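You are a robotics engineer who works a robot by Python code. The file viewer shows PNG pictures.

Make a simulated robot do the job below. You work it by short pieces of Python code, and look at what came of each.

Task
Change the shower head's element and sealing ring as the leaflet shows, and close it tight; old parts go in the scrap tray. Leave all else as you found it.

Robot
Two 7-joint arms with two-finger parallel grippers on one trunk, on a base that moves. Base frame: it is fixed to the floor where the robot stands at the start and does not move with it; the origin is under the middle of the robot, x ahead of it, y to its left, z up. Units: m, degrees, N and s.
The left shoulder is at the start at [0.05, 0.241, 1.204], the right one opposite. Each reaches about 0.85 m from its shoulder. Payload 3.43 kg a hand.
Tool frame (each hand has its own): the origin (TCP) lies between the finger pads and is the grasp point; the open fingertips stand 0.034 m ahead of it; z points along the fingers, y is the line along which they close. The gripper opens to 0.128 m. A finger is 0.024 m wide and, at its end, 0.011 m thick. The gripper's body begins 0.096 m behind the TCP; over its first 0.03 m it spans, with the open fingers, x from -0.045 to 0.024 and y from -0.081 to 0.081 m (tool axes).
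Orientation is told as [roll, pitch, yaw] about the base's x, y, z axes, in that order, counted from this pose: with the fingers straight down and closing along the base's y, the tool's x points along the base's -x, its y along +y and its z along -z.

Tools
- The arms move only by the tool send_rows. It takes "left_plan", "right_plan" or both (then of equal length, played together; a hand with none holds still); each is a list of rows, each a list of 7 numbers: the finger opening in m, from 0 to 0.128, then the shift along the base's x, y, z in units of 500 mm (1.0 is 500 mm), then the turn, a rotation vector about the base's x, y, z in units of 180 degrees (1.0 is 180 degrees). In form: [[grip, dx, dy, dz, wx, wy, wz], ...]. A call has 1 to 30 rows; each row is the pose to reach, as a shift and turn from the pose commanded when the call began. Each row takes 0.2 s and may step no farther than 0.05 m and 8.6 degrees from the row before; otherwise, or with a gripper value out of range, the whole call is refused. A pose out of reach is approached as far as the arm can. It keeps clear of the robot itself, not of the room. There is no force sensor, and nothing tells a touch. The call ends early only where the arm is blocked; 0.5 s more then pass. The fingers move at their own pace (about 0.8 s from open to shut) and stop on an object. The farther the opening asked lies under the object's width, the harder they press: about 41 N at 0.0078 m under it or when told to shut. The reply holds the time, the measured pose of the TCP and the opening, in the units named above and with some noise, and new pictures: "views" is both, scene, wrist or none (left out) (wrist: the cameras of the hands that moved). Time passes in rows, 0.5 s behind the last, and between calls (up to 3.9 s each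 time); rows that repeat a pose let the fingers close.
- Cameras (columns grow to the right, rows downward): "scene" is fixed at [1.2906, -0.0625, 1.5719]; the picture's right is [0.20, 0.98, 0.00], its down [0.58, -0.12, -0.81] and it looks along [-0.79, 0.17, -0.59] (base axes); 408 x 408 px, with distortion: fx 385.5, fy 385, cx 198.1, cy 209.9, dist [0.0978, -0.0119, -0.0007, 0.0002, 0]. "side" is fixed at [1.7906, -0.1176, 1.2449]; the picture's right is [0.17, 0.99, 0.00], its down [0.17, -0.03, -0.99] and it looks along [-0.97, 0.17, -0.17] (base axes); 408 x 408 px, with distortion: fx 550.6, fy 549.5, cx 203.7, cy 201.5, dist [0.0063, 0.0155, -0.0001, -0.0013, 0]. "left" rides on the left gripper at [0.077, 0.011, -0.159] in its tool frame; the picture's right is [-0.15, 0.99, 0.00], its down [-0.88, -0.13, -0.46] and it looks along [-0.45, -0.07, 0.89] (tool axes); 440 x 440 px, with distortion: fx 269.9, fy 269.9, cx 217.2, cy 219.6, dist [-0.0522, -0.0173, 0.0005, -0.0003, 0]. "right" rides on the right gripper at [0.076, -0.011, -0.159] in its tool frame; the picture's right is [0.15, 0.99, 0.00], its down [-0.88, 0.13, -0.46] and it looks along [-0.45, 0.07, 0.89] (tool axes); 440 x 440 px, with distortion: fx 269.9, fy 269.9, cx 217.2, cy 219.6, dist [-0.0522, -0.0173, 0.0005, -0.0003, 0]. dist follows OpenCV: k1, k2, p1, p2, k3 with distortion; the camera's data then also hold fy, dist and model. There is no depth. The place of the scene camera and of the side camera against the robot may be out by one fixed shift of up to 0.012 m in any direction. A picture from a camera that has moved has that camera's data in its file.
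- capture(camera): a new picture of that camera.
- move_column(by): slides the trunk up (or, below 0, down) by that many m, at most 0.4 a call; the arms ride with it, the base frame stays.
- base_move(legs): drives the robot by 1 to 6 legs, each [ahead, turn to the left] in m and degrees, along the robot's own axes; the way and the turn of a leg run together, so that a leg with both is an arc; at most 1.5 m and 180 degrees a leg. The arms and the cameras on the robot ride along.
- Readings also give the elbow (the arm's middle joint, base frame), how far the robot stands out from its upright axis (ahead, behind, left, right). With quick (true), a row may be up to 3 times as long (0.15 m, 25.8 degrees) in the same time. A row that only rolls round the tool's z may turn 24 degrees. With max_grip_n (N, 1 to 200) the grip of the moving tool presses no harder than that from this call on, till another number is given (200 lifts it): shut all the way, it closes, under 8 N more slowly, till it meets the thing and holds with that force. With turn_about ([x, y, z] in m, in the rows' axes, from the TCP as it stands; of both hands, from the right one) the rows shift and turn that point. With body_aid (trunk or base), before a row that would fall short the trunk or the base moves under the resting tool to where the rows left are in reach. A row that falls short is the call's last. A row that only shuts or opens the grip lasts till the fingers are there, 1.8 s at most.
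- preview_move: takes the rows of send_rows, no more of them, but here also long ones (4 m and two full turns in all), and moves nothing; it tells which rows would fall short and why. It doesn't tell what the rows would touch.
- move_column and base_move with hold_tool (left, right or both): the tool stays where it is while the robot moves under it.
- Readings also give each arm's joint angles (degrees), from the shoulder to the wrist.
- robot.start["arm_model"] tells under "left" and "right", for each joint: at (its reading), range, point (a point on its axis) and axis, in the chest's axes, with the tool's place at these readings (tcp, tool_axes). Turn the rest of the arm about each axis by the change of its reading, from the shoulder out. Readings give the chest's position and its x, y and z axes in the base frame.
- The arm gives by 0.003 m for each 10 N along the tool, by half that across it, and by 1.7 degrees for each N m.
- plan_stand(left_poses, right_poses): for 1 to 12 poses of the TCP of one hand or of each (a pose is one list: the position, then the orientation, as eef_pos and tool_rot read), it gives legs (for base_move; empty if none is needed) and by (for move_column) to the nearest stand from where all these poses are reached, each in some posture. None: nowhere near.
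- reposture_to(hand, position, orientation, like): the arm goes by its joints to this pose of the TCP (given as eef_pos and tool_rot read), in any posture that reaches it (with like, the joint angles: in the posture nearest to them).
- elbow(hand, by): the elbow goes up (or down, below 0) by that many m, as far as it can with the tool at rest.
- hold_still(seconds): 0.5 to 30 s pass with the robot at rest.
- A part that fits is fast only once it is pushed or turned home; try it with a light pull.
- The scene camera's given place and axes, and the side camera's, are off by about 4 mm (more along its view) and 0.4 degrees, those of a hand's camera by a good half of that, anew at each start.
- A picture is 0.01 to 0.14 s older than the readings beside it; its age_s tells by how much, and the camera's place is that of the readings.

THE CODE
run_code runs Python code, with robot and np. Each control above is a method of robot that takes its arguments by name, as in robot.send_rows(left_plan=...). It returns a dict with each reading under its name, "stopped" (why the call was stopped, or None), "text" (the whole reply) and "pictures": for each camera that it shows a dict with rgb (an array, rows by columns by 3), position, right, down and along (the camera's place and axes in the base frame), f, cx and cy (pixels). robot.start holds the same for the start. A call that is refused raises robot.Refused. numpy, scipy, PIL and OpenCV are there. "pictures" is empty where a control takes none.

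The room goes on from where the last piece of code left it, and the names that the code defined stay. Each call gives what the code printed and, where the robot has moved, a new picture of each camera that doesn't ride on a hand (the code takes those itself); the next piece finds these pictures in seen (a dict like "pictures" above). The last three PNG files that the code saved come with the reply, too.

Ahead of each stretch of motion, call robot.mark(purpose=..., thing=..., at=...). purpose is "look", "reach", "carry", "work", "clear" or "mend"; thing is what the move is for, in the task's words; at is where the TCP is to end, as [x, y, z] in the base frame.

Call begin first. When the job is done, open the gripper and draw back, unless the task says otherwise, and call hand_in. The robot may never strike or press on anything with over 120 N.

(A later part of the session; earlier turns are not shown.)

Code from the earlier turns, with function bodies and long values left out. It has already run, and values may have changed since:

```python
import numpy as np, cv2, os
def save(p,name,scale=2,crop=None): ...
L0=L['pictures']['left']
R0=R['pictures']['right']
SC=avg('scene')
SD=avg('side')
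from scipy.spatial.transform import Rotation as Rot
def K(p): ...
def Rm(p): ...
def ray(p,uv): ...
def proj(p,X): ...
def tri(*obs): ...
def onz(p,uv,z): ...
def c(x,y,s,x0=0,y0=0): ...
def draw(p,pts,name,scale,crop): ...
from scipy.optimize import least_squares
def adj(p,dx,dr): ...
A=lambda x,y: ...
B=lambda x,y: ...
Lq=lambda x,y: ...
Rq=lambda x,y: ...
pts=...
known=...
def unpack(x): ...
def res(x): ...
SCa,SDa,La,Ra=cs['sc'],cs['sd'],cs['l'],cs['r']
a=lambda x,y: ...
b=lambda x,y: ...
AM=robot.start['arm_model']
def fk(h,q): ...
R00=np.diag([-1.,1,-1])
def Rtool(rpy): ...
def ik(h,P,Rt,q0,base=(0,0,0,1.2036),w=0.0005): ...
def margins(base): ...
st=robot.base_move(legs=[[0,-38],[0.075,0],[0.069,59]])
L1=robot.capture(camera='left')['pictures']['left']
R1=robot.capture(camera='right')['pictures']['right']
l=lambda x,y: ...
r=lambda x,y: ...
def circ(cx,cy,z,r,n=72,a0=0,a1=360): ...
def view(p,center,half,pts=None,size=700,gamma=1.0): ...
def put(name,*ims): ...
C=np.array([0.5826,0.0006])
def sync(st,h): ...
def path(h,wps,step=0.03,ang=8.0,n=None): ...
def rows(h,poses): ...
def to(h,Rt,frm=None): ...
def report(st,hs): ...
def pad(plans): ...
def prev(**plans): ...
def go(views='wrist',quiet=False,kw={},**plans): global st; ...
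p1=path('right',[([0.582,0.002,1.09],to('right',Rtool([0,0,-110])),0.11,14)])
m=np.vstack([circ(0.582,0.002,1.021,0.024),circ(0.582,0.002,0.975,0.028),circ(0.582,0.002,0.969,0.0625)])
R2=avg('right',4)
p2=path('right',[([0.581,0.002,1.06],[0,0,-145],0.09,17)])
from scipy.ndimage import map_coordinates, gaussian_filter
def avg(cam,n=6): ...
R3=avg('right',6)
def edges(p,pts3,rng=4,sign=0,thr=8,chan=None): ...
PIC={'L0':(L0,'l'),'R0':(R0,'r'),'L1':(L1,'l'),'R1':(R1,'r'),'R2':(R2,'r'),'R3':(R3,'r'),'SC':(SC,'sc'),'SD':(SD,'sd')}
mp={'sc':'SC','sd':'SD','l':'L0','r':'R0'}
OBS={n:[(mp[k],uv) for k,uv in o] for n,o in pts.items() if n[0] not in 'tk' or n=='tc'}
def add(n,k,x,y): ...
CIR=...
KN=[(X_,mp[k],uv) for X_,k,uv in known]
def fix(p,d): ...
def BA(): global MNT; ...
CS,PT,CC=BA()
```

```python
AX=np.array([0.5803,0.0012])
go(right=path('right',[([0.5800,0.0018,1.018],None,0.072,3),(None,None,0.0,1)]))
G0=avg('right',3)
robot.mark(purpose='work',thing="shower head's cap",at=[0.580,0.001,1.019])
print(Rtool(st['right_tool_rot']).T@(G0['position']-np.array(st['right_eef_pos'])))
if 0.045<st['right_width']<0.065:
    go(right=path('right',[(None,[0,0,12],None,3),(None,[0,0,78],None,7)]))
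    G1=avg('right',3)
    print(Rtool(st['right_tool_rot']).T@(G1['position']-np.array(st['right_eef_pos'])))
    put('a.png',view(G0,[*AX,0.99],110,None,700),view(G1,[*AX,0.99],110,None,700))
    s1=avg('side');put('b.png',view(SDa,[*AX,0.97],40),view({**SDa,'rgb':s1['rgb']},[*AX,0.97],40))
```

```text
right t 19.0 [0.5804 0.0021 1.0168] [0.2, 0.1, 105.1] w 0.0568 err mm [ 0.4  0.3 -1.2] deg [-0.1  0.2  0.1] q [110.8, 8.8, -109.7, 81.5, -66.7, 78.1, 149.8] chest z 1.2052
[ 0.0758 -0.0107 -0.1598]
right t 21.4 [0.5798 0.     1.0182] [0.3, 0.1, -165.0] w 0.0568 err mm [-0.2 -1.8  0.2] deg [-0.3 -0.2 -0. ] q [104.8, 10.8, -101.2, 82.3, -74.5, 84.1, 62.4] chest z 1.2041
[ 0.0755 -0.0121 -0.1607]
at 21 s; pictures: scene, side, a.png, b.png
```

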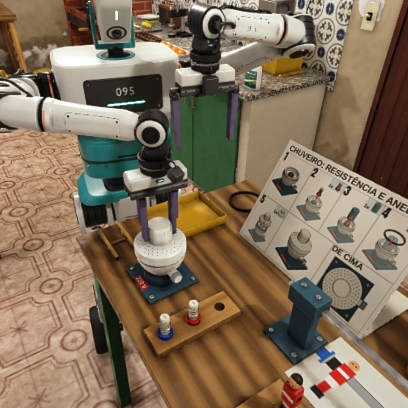

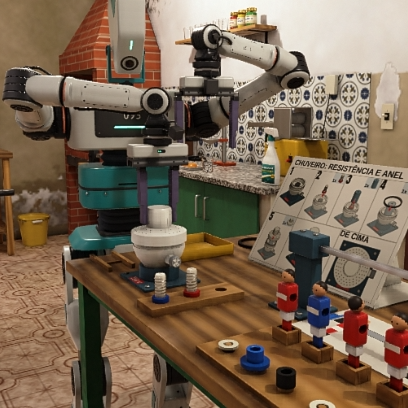

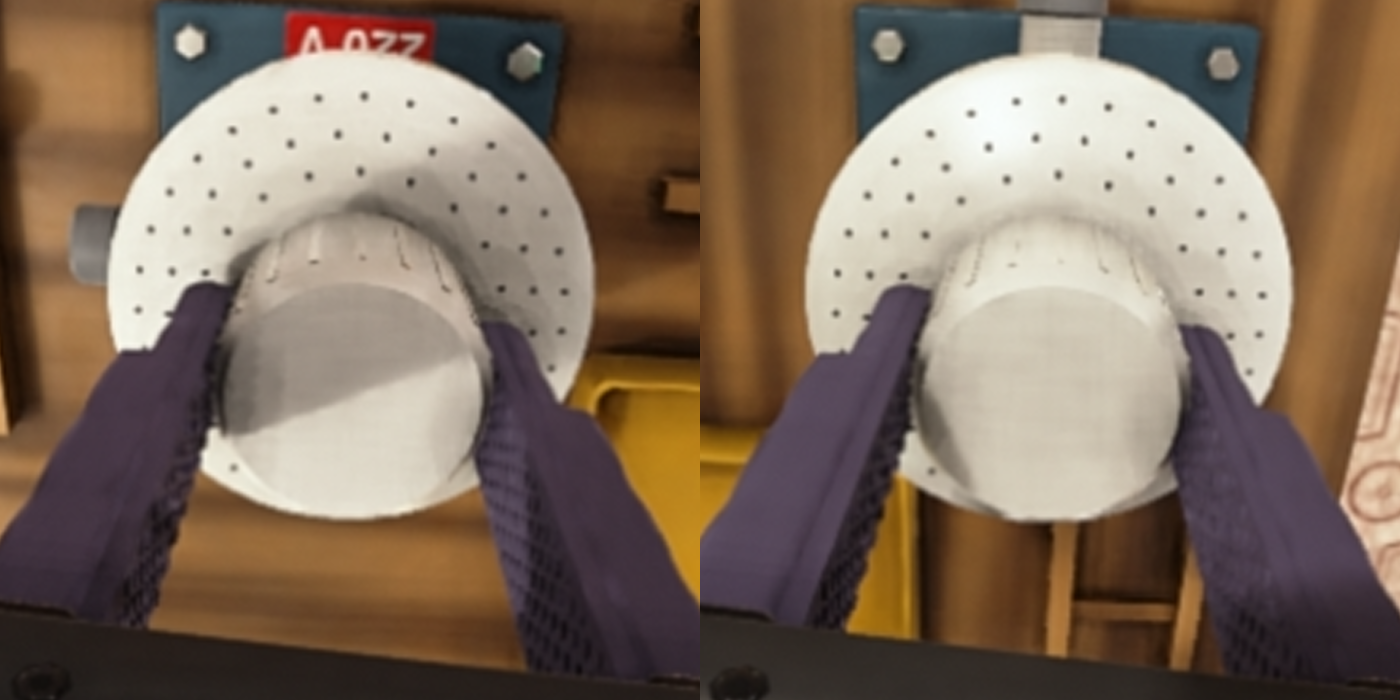

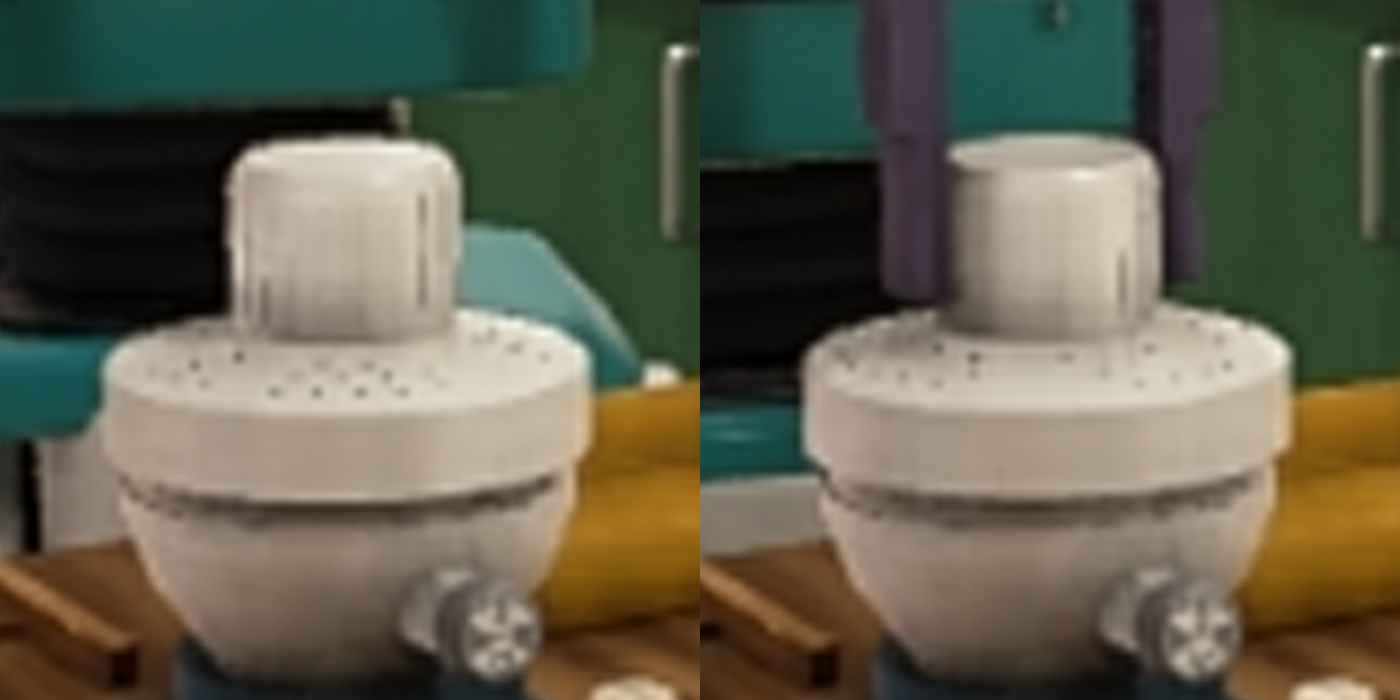

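```python
OFF={'right':np.array([0.076,-0.011,-0.159]),'left':np.array([0.077,0.011,-0.159])}
# camera axes in the tool frame, from the start pictures
CT={h:np.array(AM[h]['tool_axes'])@Rm(p).T for h,p in(('right',R0),('left',L0))}
def tcp(h,p=None):
    p=p or robot.capture(camera=h)['pictures'][h];Rt=Rm(p).T@CT[h].T
    return np.array(p['position'])-Rt@OFF[h],Rt
def ypr(Rt): return Rot.from_matrix(Rt@R00.T).as_euler('xyz',degrees=True).round(2)
for p in (R3,G0,G1): print(tcp('right',p)[0],ypr(tcp('right',p)[1]))
go(right=path('right',[([0.5800,0.0014,1.0215],[0,0,110],None,13)]))
G2=avg('right',3);print(tcp('right',G2)[0],ypr(tcp('right',G2)[1]))
s2=avg('side');put('b.png',view({**SDa,'rgb':s1['rgb']},[*AX,0.97],40),view({**SDa,'rgb':s2['rgb']},[*AX,0.97],40))
put('a.png',view(G1,[*AX,0.99],110,None,700),view(G2,[*AX,0.99],110,None,700))
```

```text
[0.582  0.0018 1.062 ] [ -0.18   0.21 104.96]
[0.58   0.0022 1.0176] [  0.3    0.11 104.93]
[0.5791 0.0013 1.0198] [   0.18    0.17 -164.97]
right t 24.5 [0.5816 0.0001 1.0203] [0.2, 0.0, -55.0] w 0.0568 err mm [ 1.6 -1.3 -1.2] deg [ 0.1 -0.2  0. ] q [100.2, 11.9, -94.5, 82.3, -79.9, 88.9, -47.0] chest z 1.2049
[ 0.5813 -0.0002  1.0206] [  0.18   0.11 -54.94]
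at 24 s; pictures: scene, side, b.png, a.png
```

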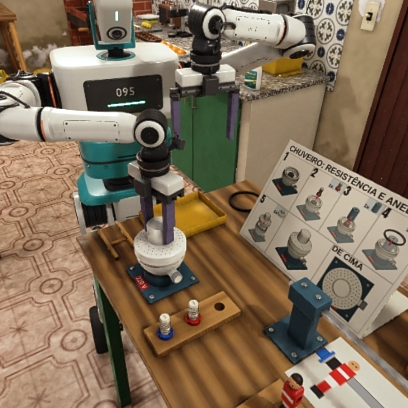

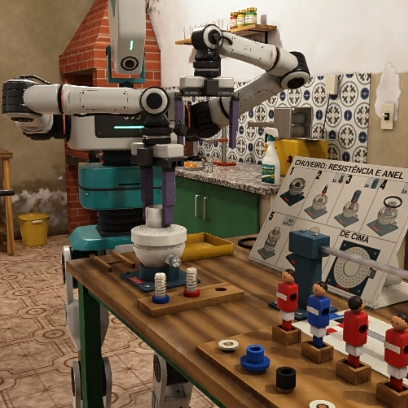

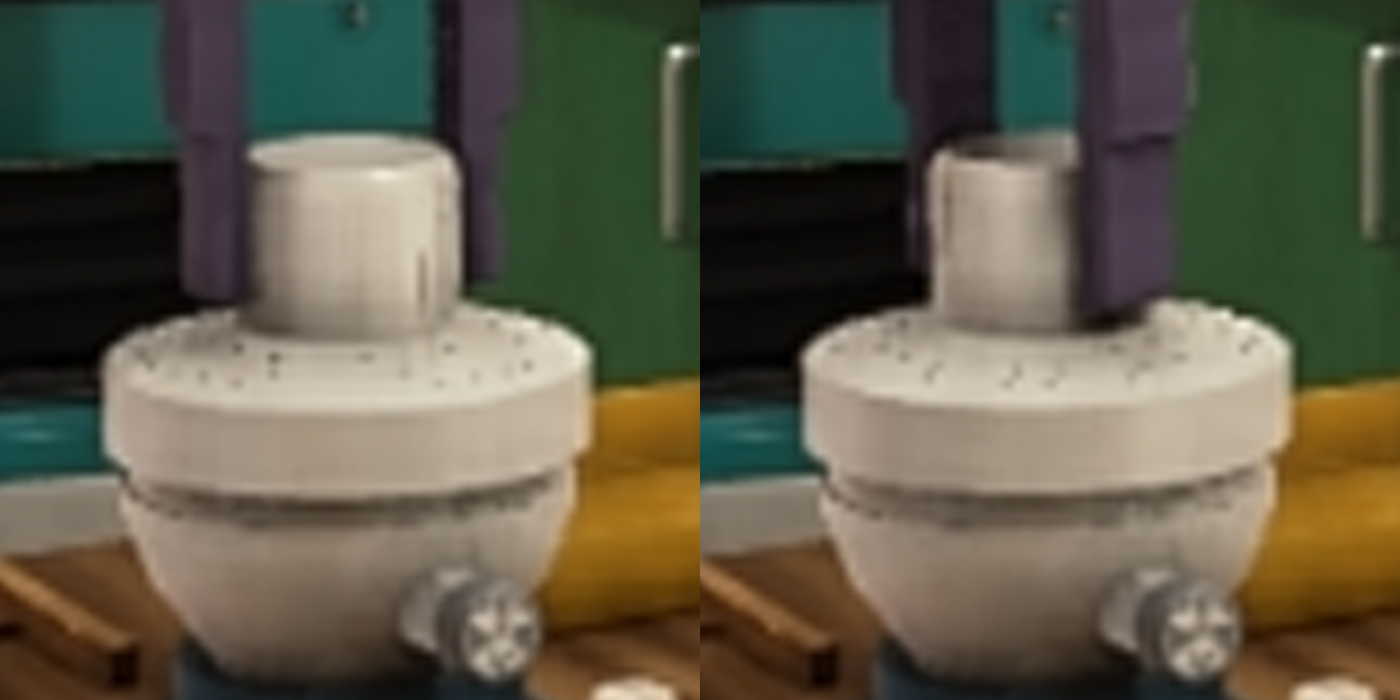

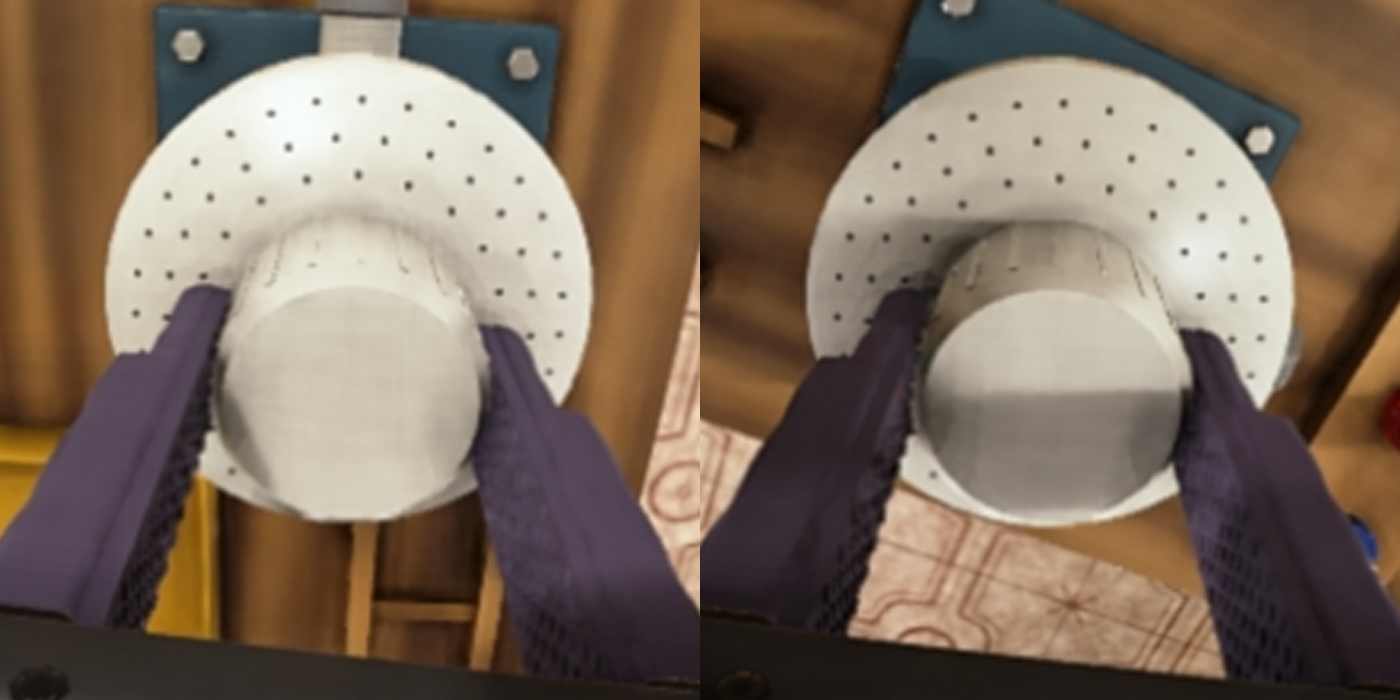

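```python
go(right=path('right',[([0.5806,0.0008,1.0260],[0,0,110],None,13)]))
G3=avg('right',3);print(tcp('right',G3)[0],ypr(tcp('right',G3)[1]))
s3=avg('side');put('b.png',view({**SDa,'rgb':s2['rgb']},[*AX,0.97],40),view({**SDa,'rgb':s3['rgb']},[*AX,0.97],40))
put('a.png',view(G2,[*AX,0.99],110,None,700),view(G3,[*AX,0.99],110,None,700))
```

```text
right t 27.4 [0.5823 0.0035 1.0208] [0.2, 0.1, 55.2] w 0.0568 err mm [ 1.7  2.7 -5.2] deg [0.  0.2 0.2] q [98.1, 11.5, -90.5, 81.6, -82.3, 92.1, -156.6] chest z 1.2005
[0.5823 0.002  1.0219] [ 0.2   0.02 55.08]
at 27 s; pictures: scene, side, b.png, a.png
```

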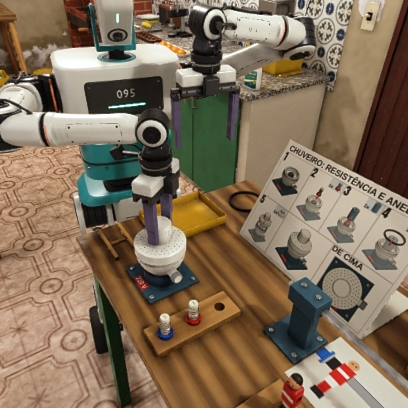

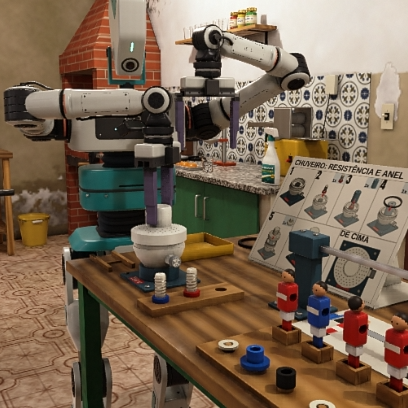

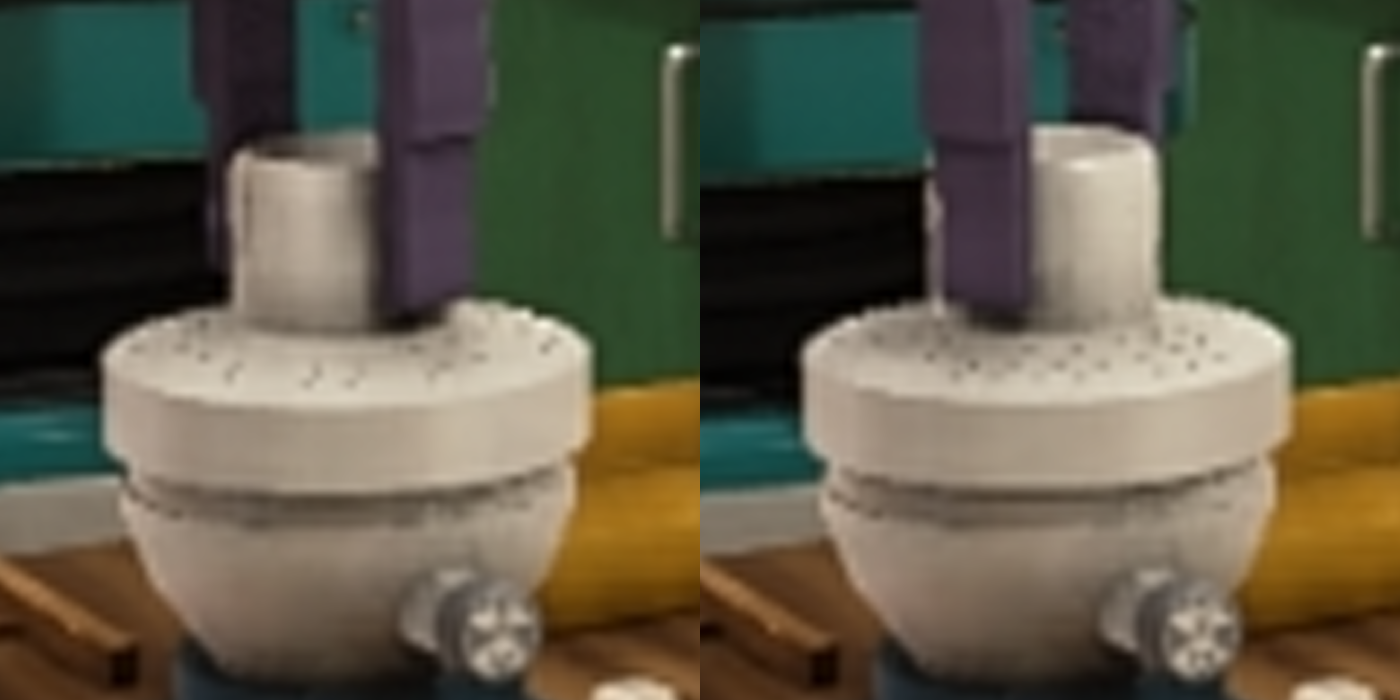

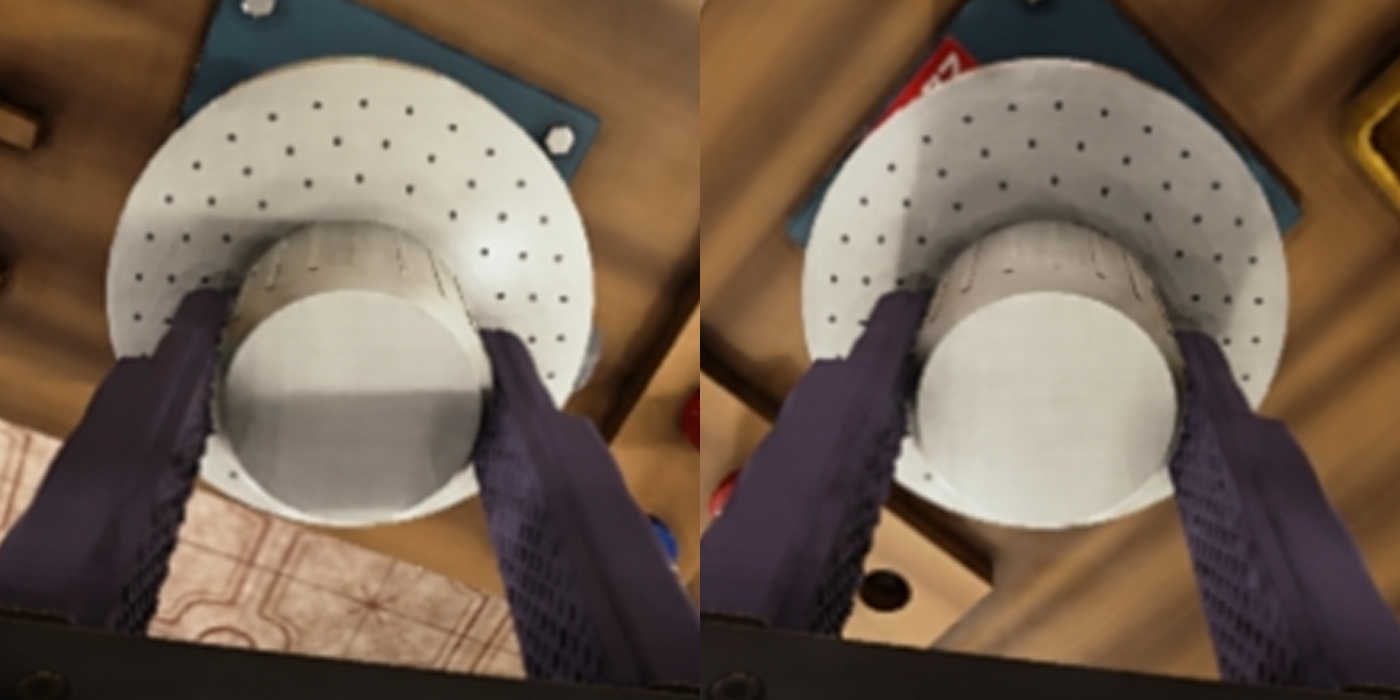

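```python
AX=np.array([0.5807,0.0011])
go(views='none',right=path('right',[([*AX,1.021],None,0.0,1),(None,None,0.082,1),(None,[0,0,-308],None,14),(None,None,0.0,1)]))
print(tcp('right')[0])
if 0.05<st['right_width']<0.062:
    go(right=path('right',[([*AX,1.0265],[0,0,110],None,13)]))
    G4=avg('right',3);print(tcp('right',G4)[0],ypr(tcp('right',G4)[1]))
    s4=avg('side');put('b.png',view({**SDa,'rgb':s3['rgb']},[*AX,0.97],40),view({**SDa,'rgb':s4['rgb']},[*AX,0.97],40))
```

```text
right t 32.4 [ 0.5803 -0.0006  1.0206] [-0.1, 0.0, 106.7] w 0.0556 err mm [-0.4 -1.7 -0.4] deg [ 0.  -0.1 -0.3] q [110.8, 9.5, -108.8, 81.9, -67.1, 78.8, 148.2] chest z 1.2039
[0.5797 0.0009 1.0213]
right t 35.4 [0.5806 0.0012 1.0216] [-0.1, -0.1, -143.1] w 0.0556 err mm [-0.1  0.1 -4.9] deg [ 0.   0.1 -0.1] q [103.6, 11.2, -98.6, 82.0, -75.9, 86.2, 40.5] chest z 1.2031
[0.5804 0.0009 1.0227] [  -0.03   -0.1  -142.93]
at 35 s; pictures: scene, side, b.png
```

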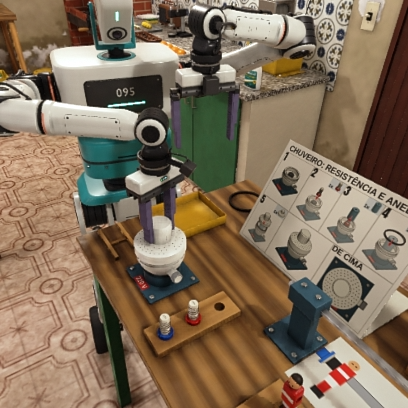

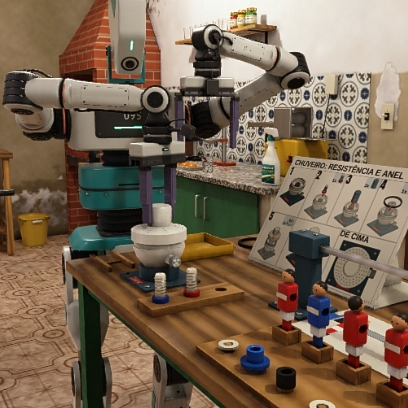

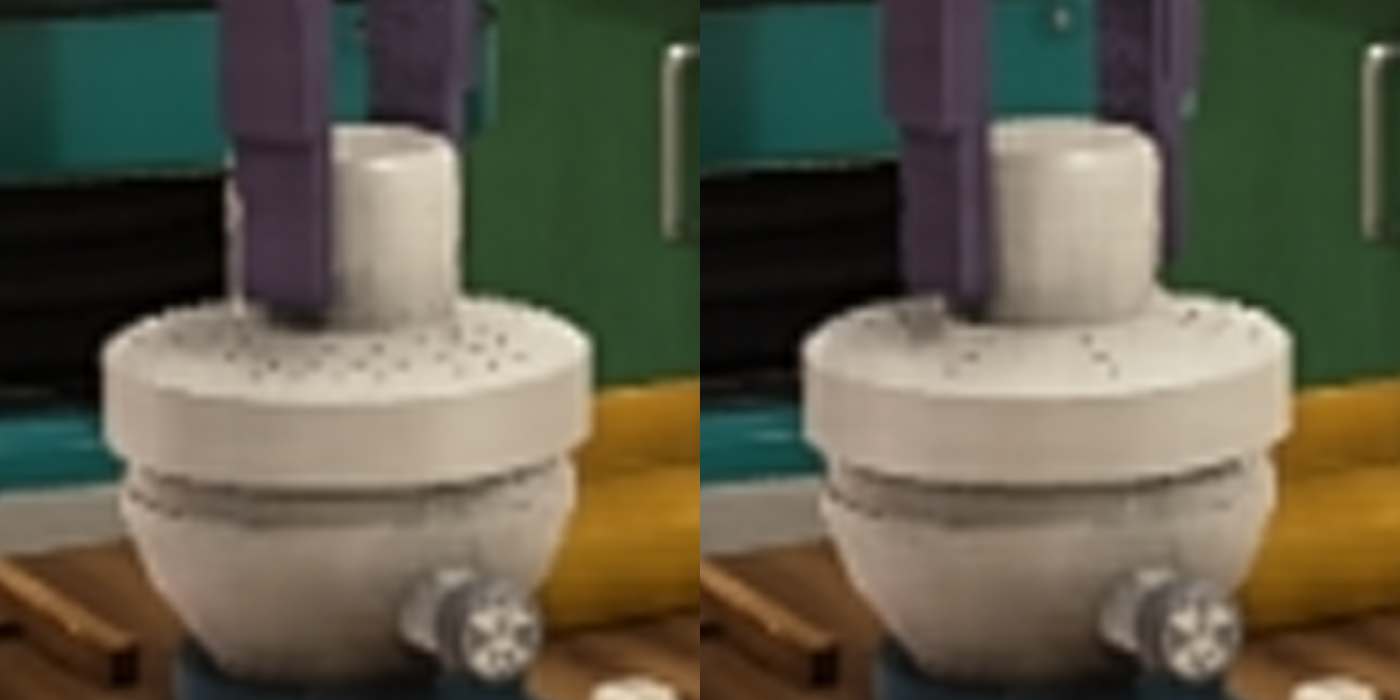

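```python
go(right=path('right',[([*AX,1.028],[0,0,135],None,16)]))
G5=avg('right',3);print(tcp('right',G5)[0],ypr(tcp('right',G5)[1]))
s5=avg('side');put('b.png',view({**SDa,'rgb':s4['rgb']},[*AX,0.97],40),view({**SDa,'rgb':s5['rgb']},[*AX,0.97],40))
```

```text
right t 38.9 [0.5802 0.0008 1.0233] [0.0, 0.0, -7.9] w 0.0556 err mm [-0.5 -0.3 -4.7] deg [0.  0.  0.1] q [98.4, 11.7, -91.0, 81.9, -82.0, 91.8, -93.6] chest z 1.2029
[0.5805 0.0019 1.0235] [ 0.07 -0.07 -7.82]
at 39 s; pictures: scene, side, b.png
```

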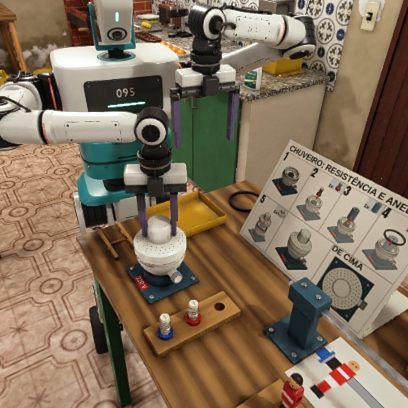

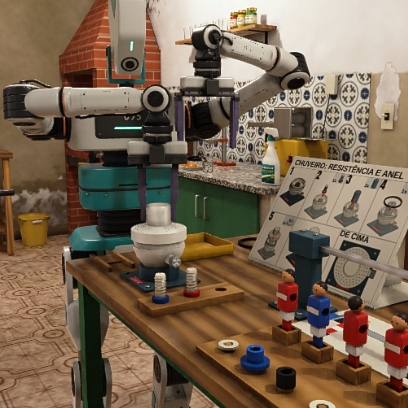

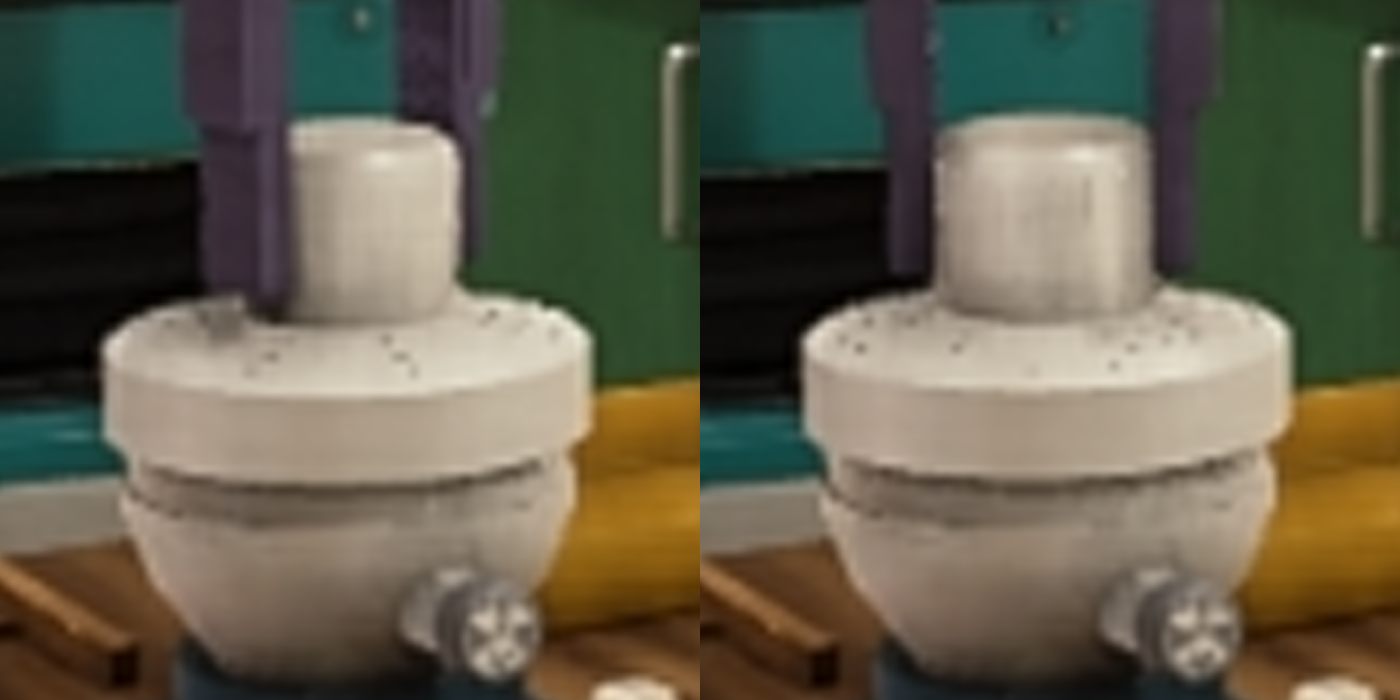

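```python
go(right=path('right',[([*AX,1.029],[0,0,68],None,8)]))
G6=avg('right',3);print(tcp('right',G6)[0],ypr(tcp('right',G6)[1]))
s6=avg('side');put('b.png',view({**SDa,'rgb':s5['rgb']},[*AX,0.97],40),view({**SDa,'rgb':s6['rgb']},[*AX,0.97],40))
```

```text
right t 40.8 [0.5803 0.0005 1.0237] [-0.1, 0.0, 60.0] w 0.0556 err mm [-0.4 -0.6 -5.3] deg [-0.1 -0.1  0. ] q [97.1, 11.7, -89.0, 81.8, -83.5, 93.4, -161.3] chest z 1.2017
[0.5803 0.0005 1.025 ] [ 0.05  0.   59.94]
at 41 s; pictures: scene, side, b.png
```

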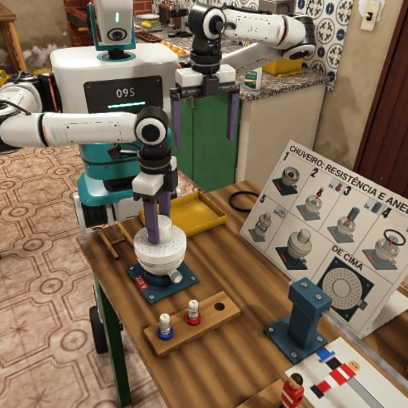

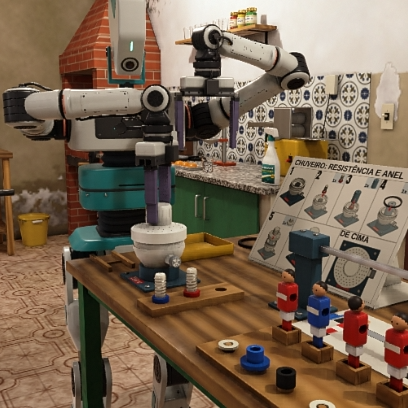

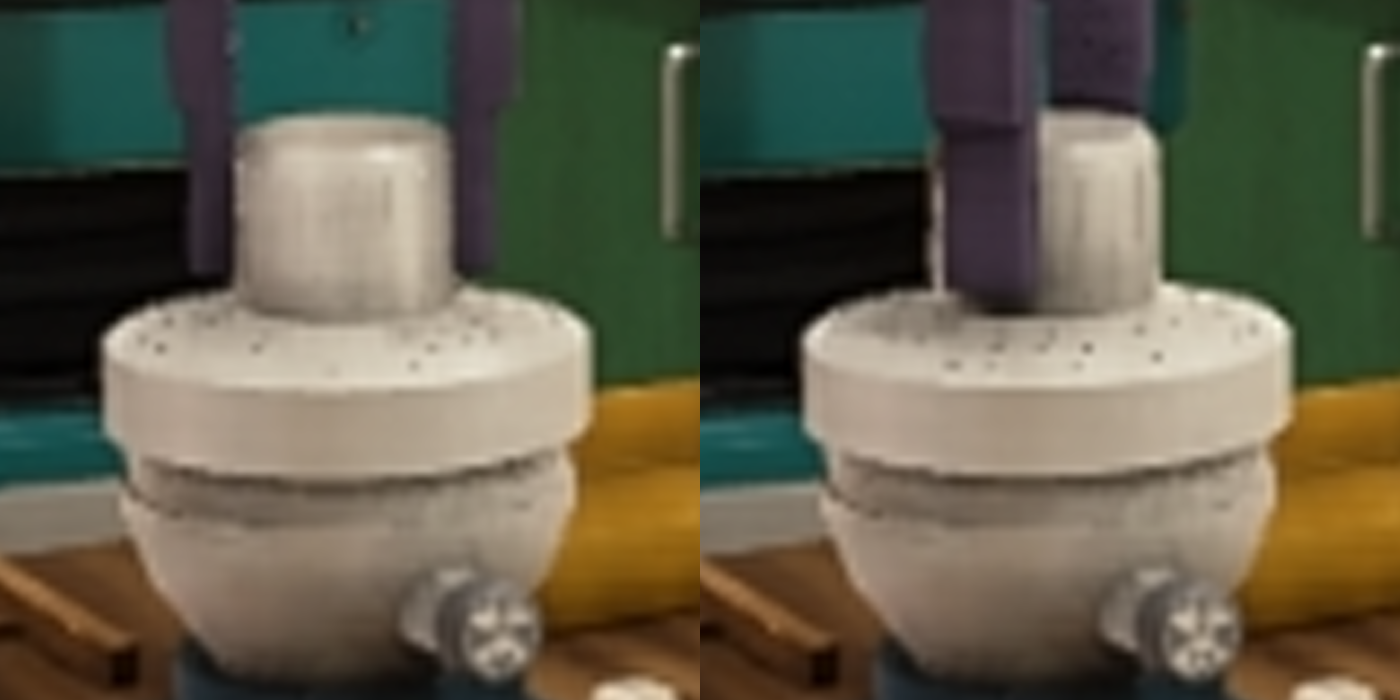

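```python
go(views='none',right=path('right',[([*AX,1.0243],None,0.0,1),(None,None,0.082,1),(None,[0,0,-312],None,14),(None,None,0.0,1)]))
print(tcp('right')[0])
if 0.05<st['right_width']<0.062:
    go(right=path('right',[([*AX,1.030],[0,0,119],None,14)]))
    G7=avg('right',3);print(tcp('right',G7)[0],ypr(tcp('right',G7)[1]))
    s7=avg('side');put('b.png',view({**SDa,'rgb':s6['rgb']},[*AX,0.97],40),view({**SDa,'rgb':s7['rgb']},[*AX,0.97],40))
```

```text
right t 45.9 [0.5807 0.0003 1.0238] [0.1, 0.0, 108.1] w 0.057 err mm [ 0.  -0.8 -0.5] deg [-0.   0.1  0.1] q [110.4, 9.6, -107.7, 81.5, -67.6, 80.0, 146.9] chest z 1.2034
[0.581  0.0005 1.0251]
right t 49.2 [0.5813 0.0018 1.0297] [0.0, 0.0, -133.2] w 0.057 err mm [ 0.6  0.7 -0.3] deg [-0.  -0.  -0.2] q [103.3, 11.0, -96.8, 81.3, -76.5, 87.9, 30.5] chest z 1.2034
[0.5804 0.0036 1.0296] [   0.09    0.05 -133.14]
at 49 s; pictures: scene, side, b.png
```

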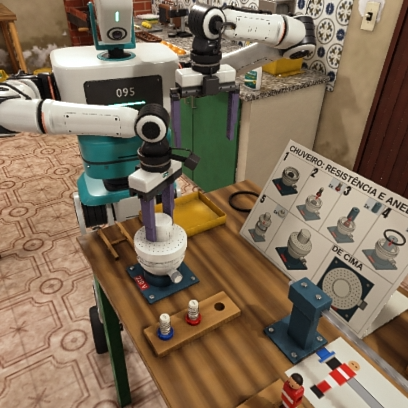

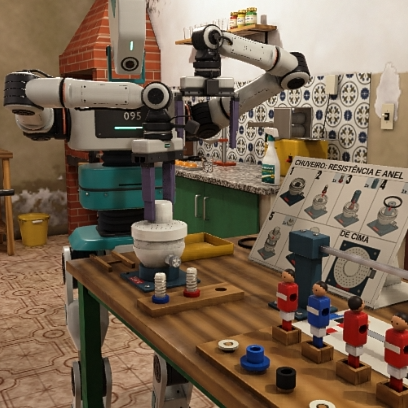

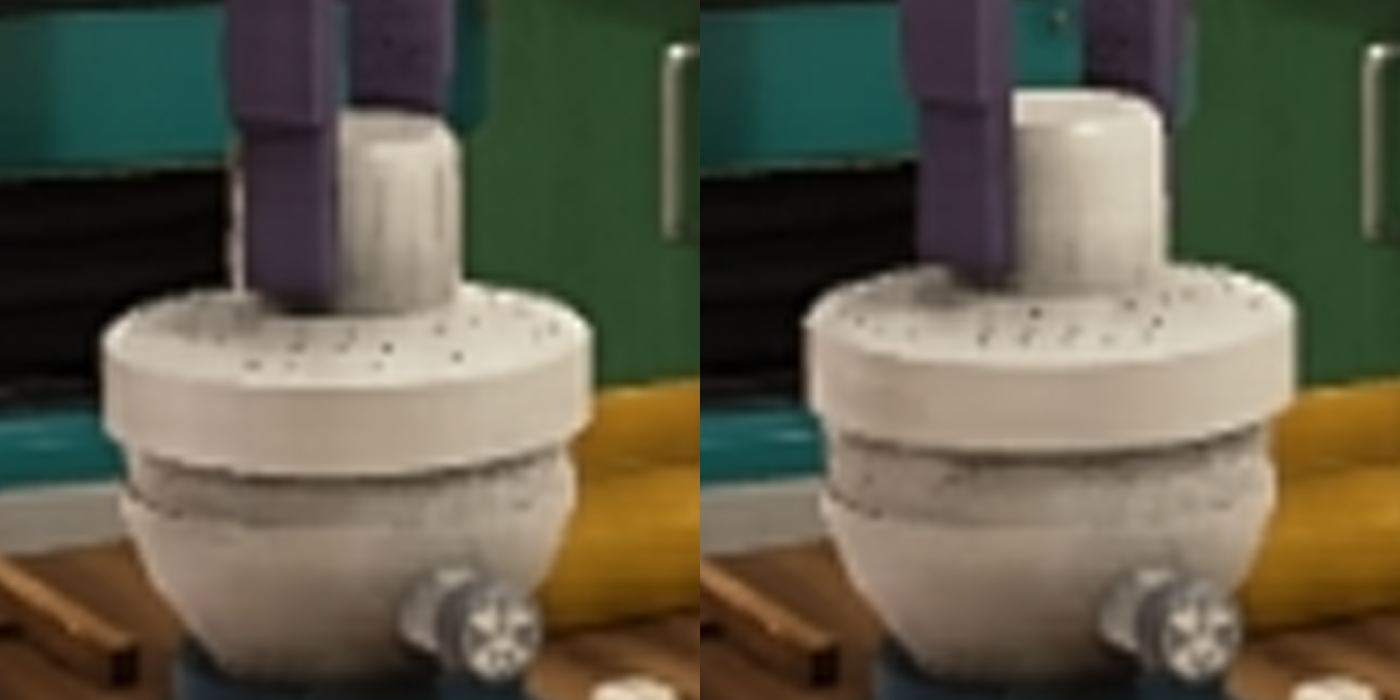

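```python
HC=np.mean([PT[k] for k in('h1','h2','h3','h4')],0);print(HC)
robot.mark(purpose='carry',thing="shower head's cap",at=[0.424,-0.105,0.933])
p=path('right',[([*AX,1.05],None,None,2),([*AX,1.11],None,None,3),([0.55,-0.02,1.115],[0,0,12],None,2),([0.47,-0.075,1.09],[0,0,28],None,4),([0.43,-0.102,1.03],[0,0,24],None,3),([0.424,-0.105,0.97],[0,0,18],None,3),([0.424,-0.105,0.945],None,None,2)])
prev(right=p)
go(right=p)
SC2=avg('scene');SD2=avg('side');L3=avg('left');R4=avg('right')
F=lambda p,k:fix(p,MNT[k])
SC2,SD2=F(SC2,'sc'),F(SD2,'sd')
put('a.png',view(SC2,[*AX,0.96],36),view(SD2,[*AX,0.96],36))
put('b.png',view(F(L3,'l'),[*AX,0.96],50),view(SD2,[*HC[:2],0.89],40))
save(R4,'r.png')
```

```text
[ 0.4234 -0.1056  0.8617]
every row is in reach
right t 53.5 [ 0.4249 -0.1051  0.9449] [-0.2, -0.1, -51.2] w 0.057 err mm [ 0.9 -0.1 -0.1] deg [-0.2  0.1 -0.2] q [94.2, 32.0, -97.6, 129.4, -90.5, 83.7, -23.4] chest z 1.1978
at 53 s; pictures: scene, side, a.png, b.png, r.png
```

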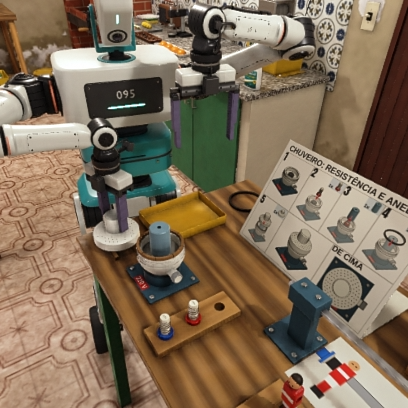

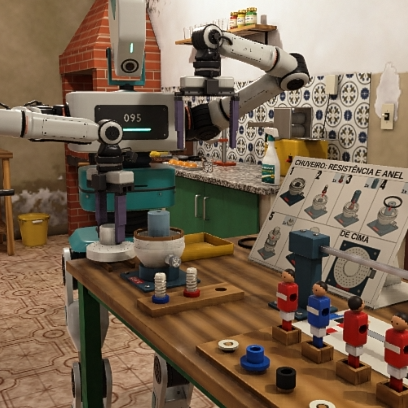

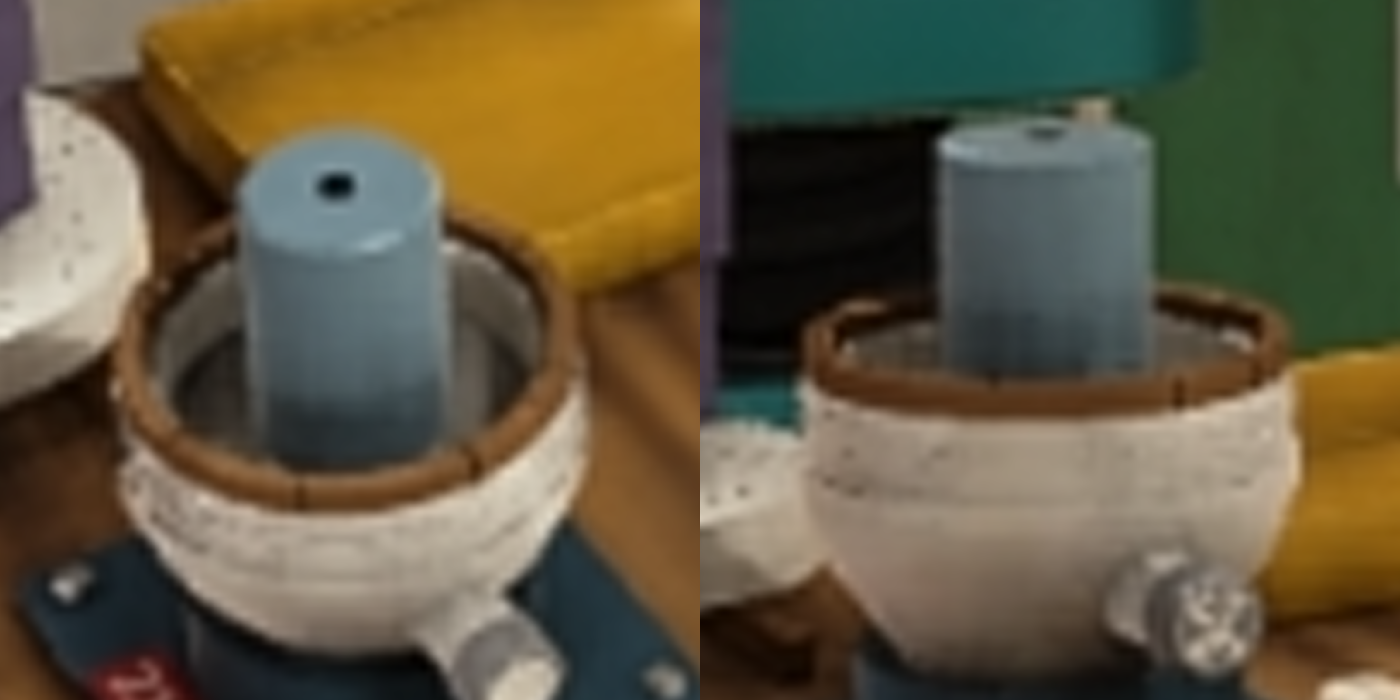

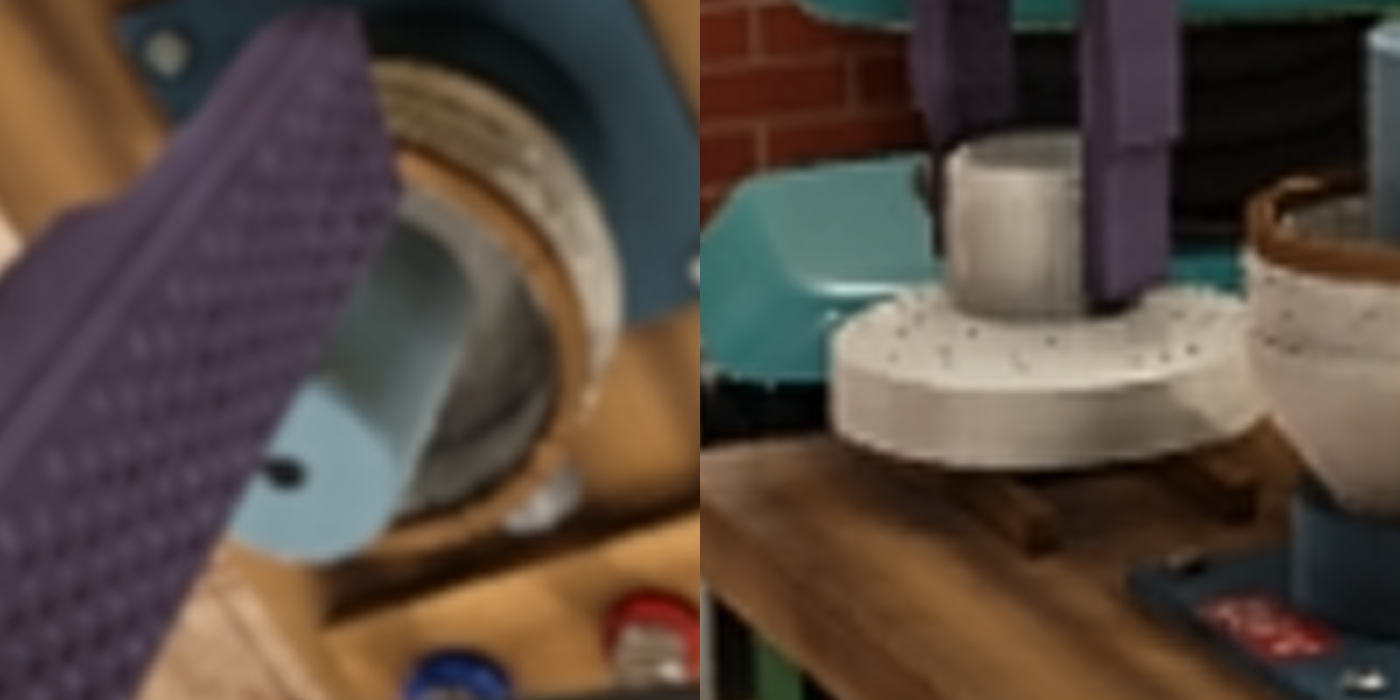

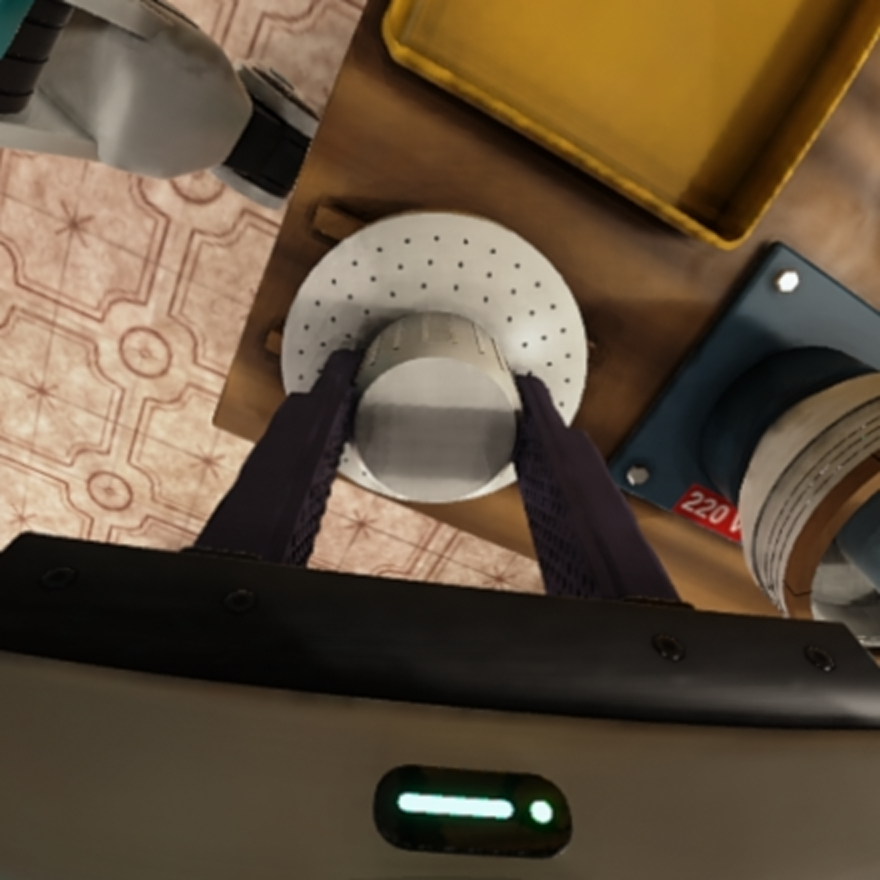

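```python
go(right=path('right',[([0.4236,-0.1054,0.936],None,None,1),([0.4236,-0.1054,0.9315],None,None,2)]))
print(tcp('right')[0])
SD3=F(avg('side'),'sd');put('b.png',view(SD3,[*HC[:2],0.89],40),view(F(avg('scene'),'sc'),[*HC[:2],0.89],40))
m=np.vstack([circ(*AX,0.960,0.056),circ(*AX,0.960,0.048),circ(*AX,1.013,0.024)])
put('a.png',view(SC2,[*AX,0.96],36,m),view(SD2,[*AX,0.96],36,m))
```

```text
right t 54.2 [ 0.4243 -0.1053  0.9344] [0.1, 0.1, -51.2] w 0.057 err mm [0.7 0.1 2.9] deg [ 0.1 -0.  -0.2] q [92.9, 32.0, -98.6, 129.4, -92.6, 82.9, -23.2] chest z 1.198
[ 0.4242 -0.1039  0.9369]
at 54 s; pictures: scene, side, b.png, a.png
```

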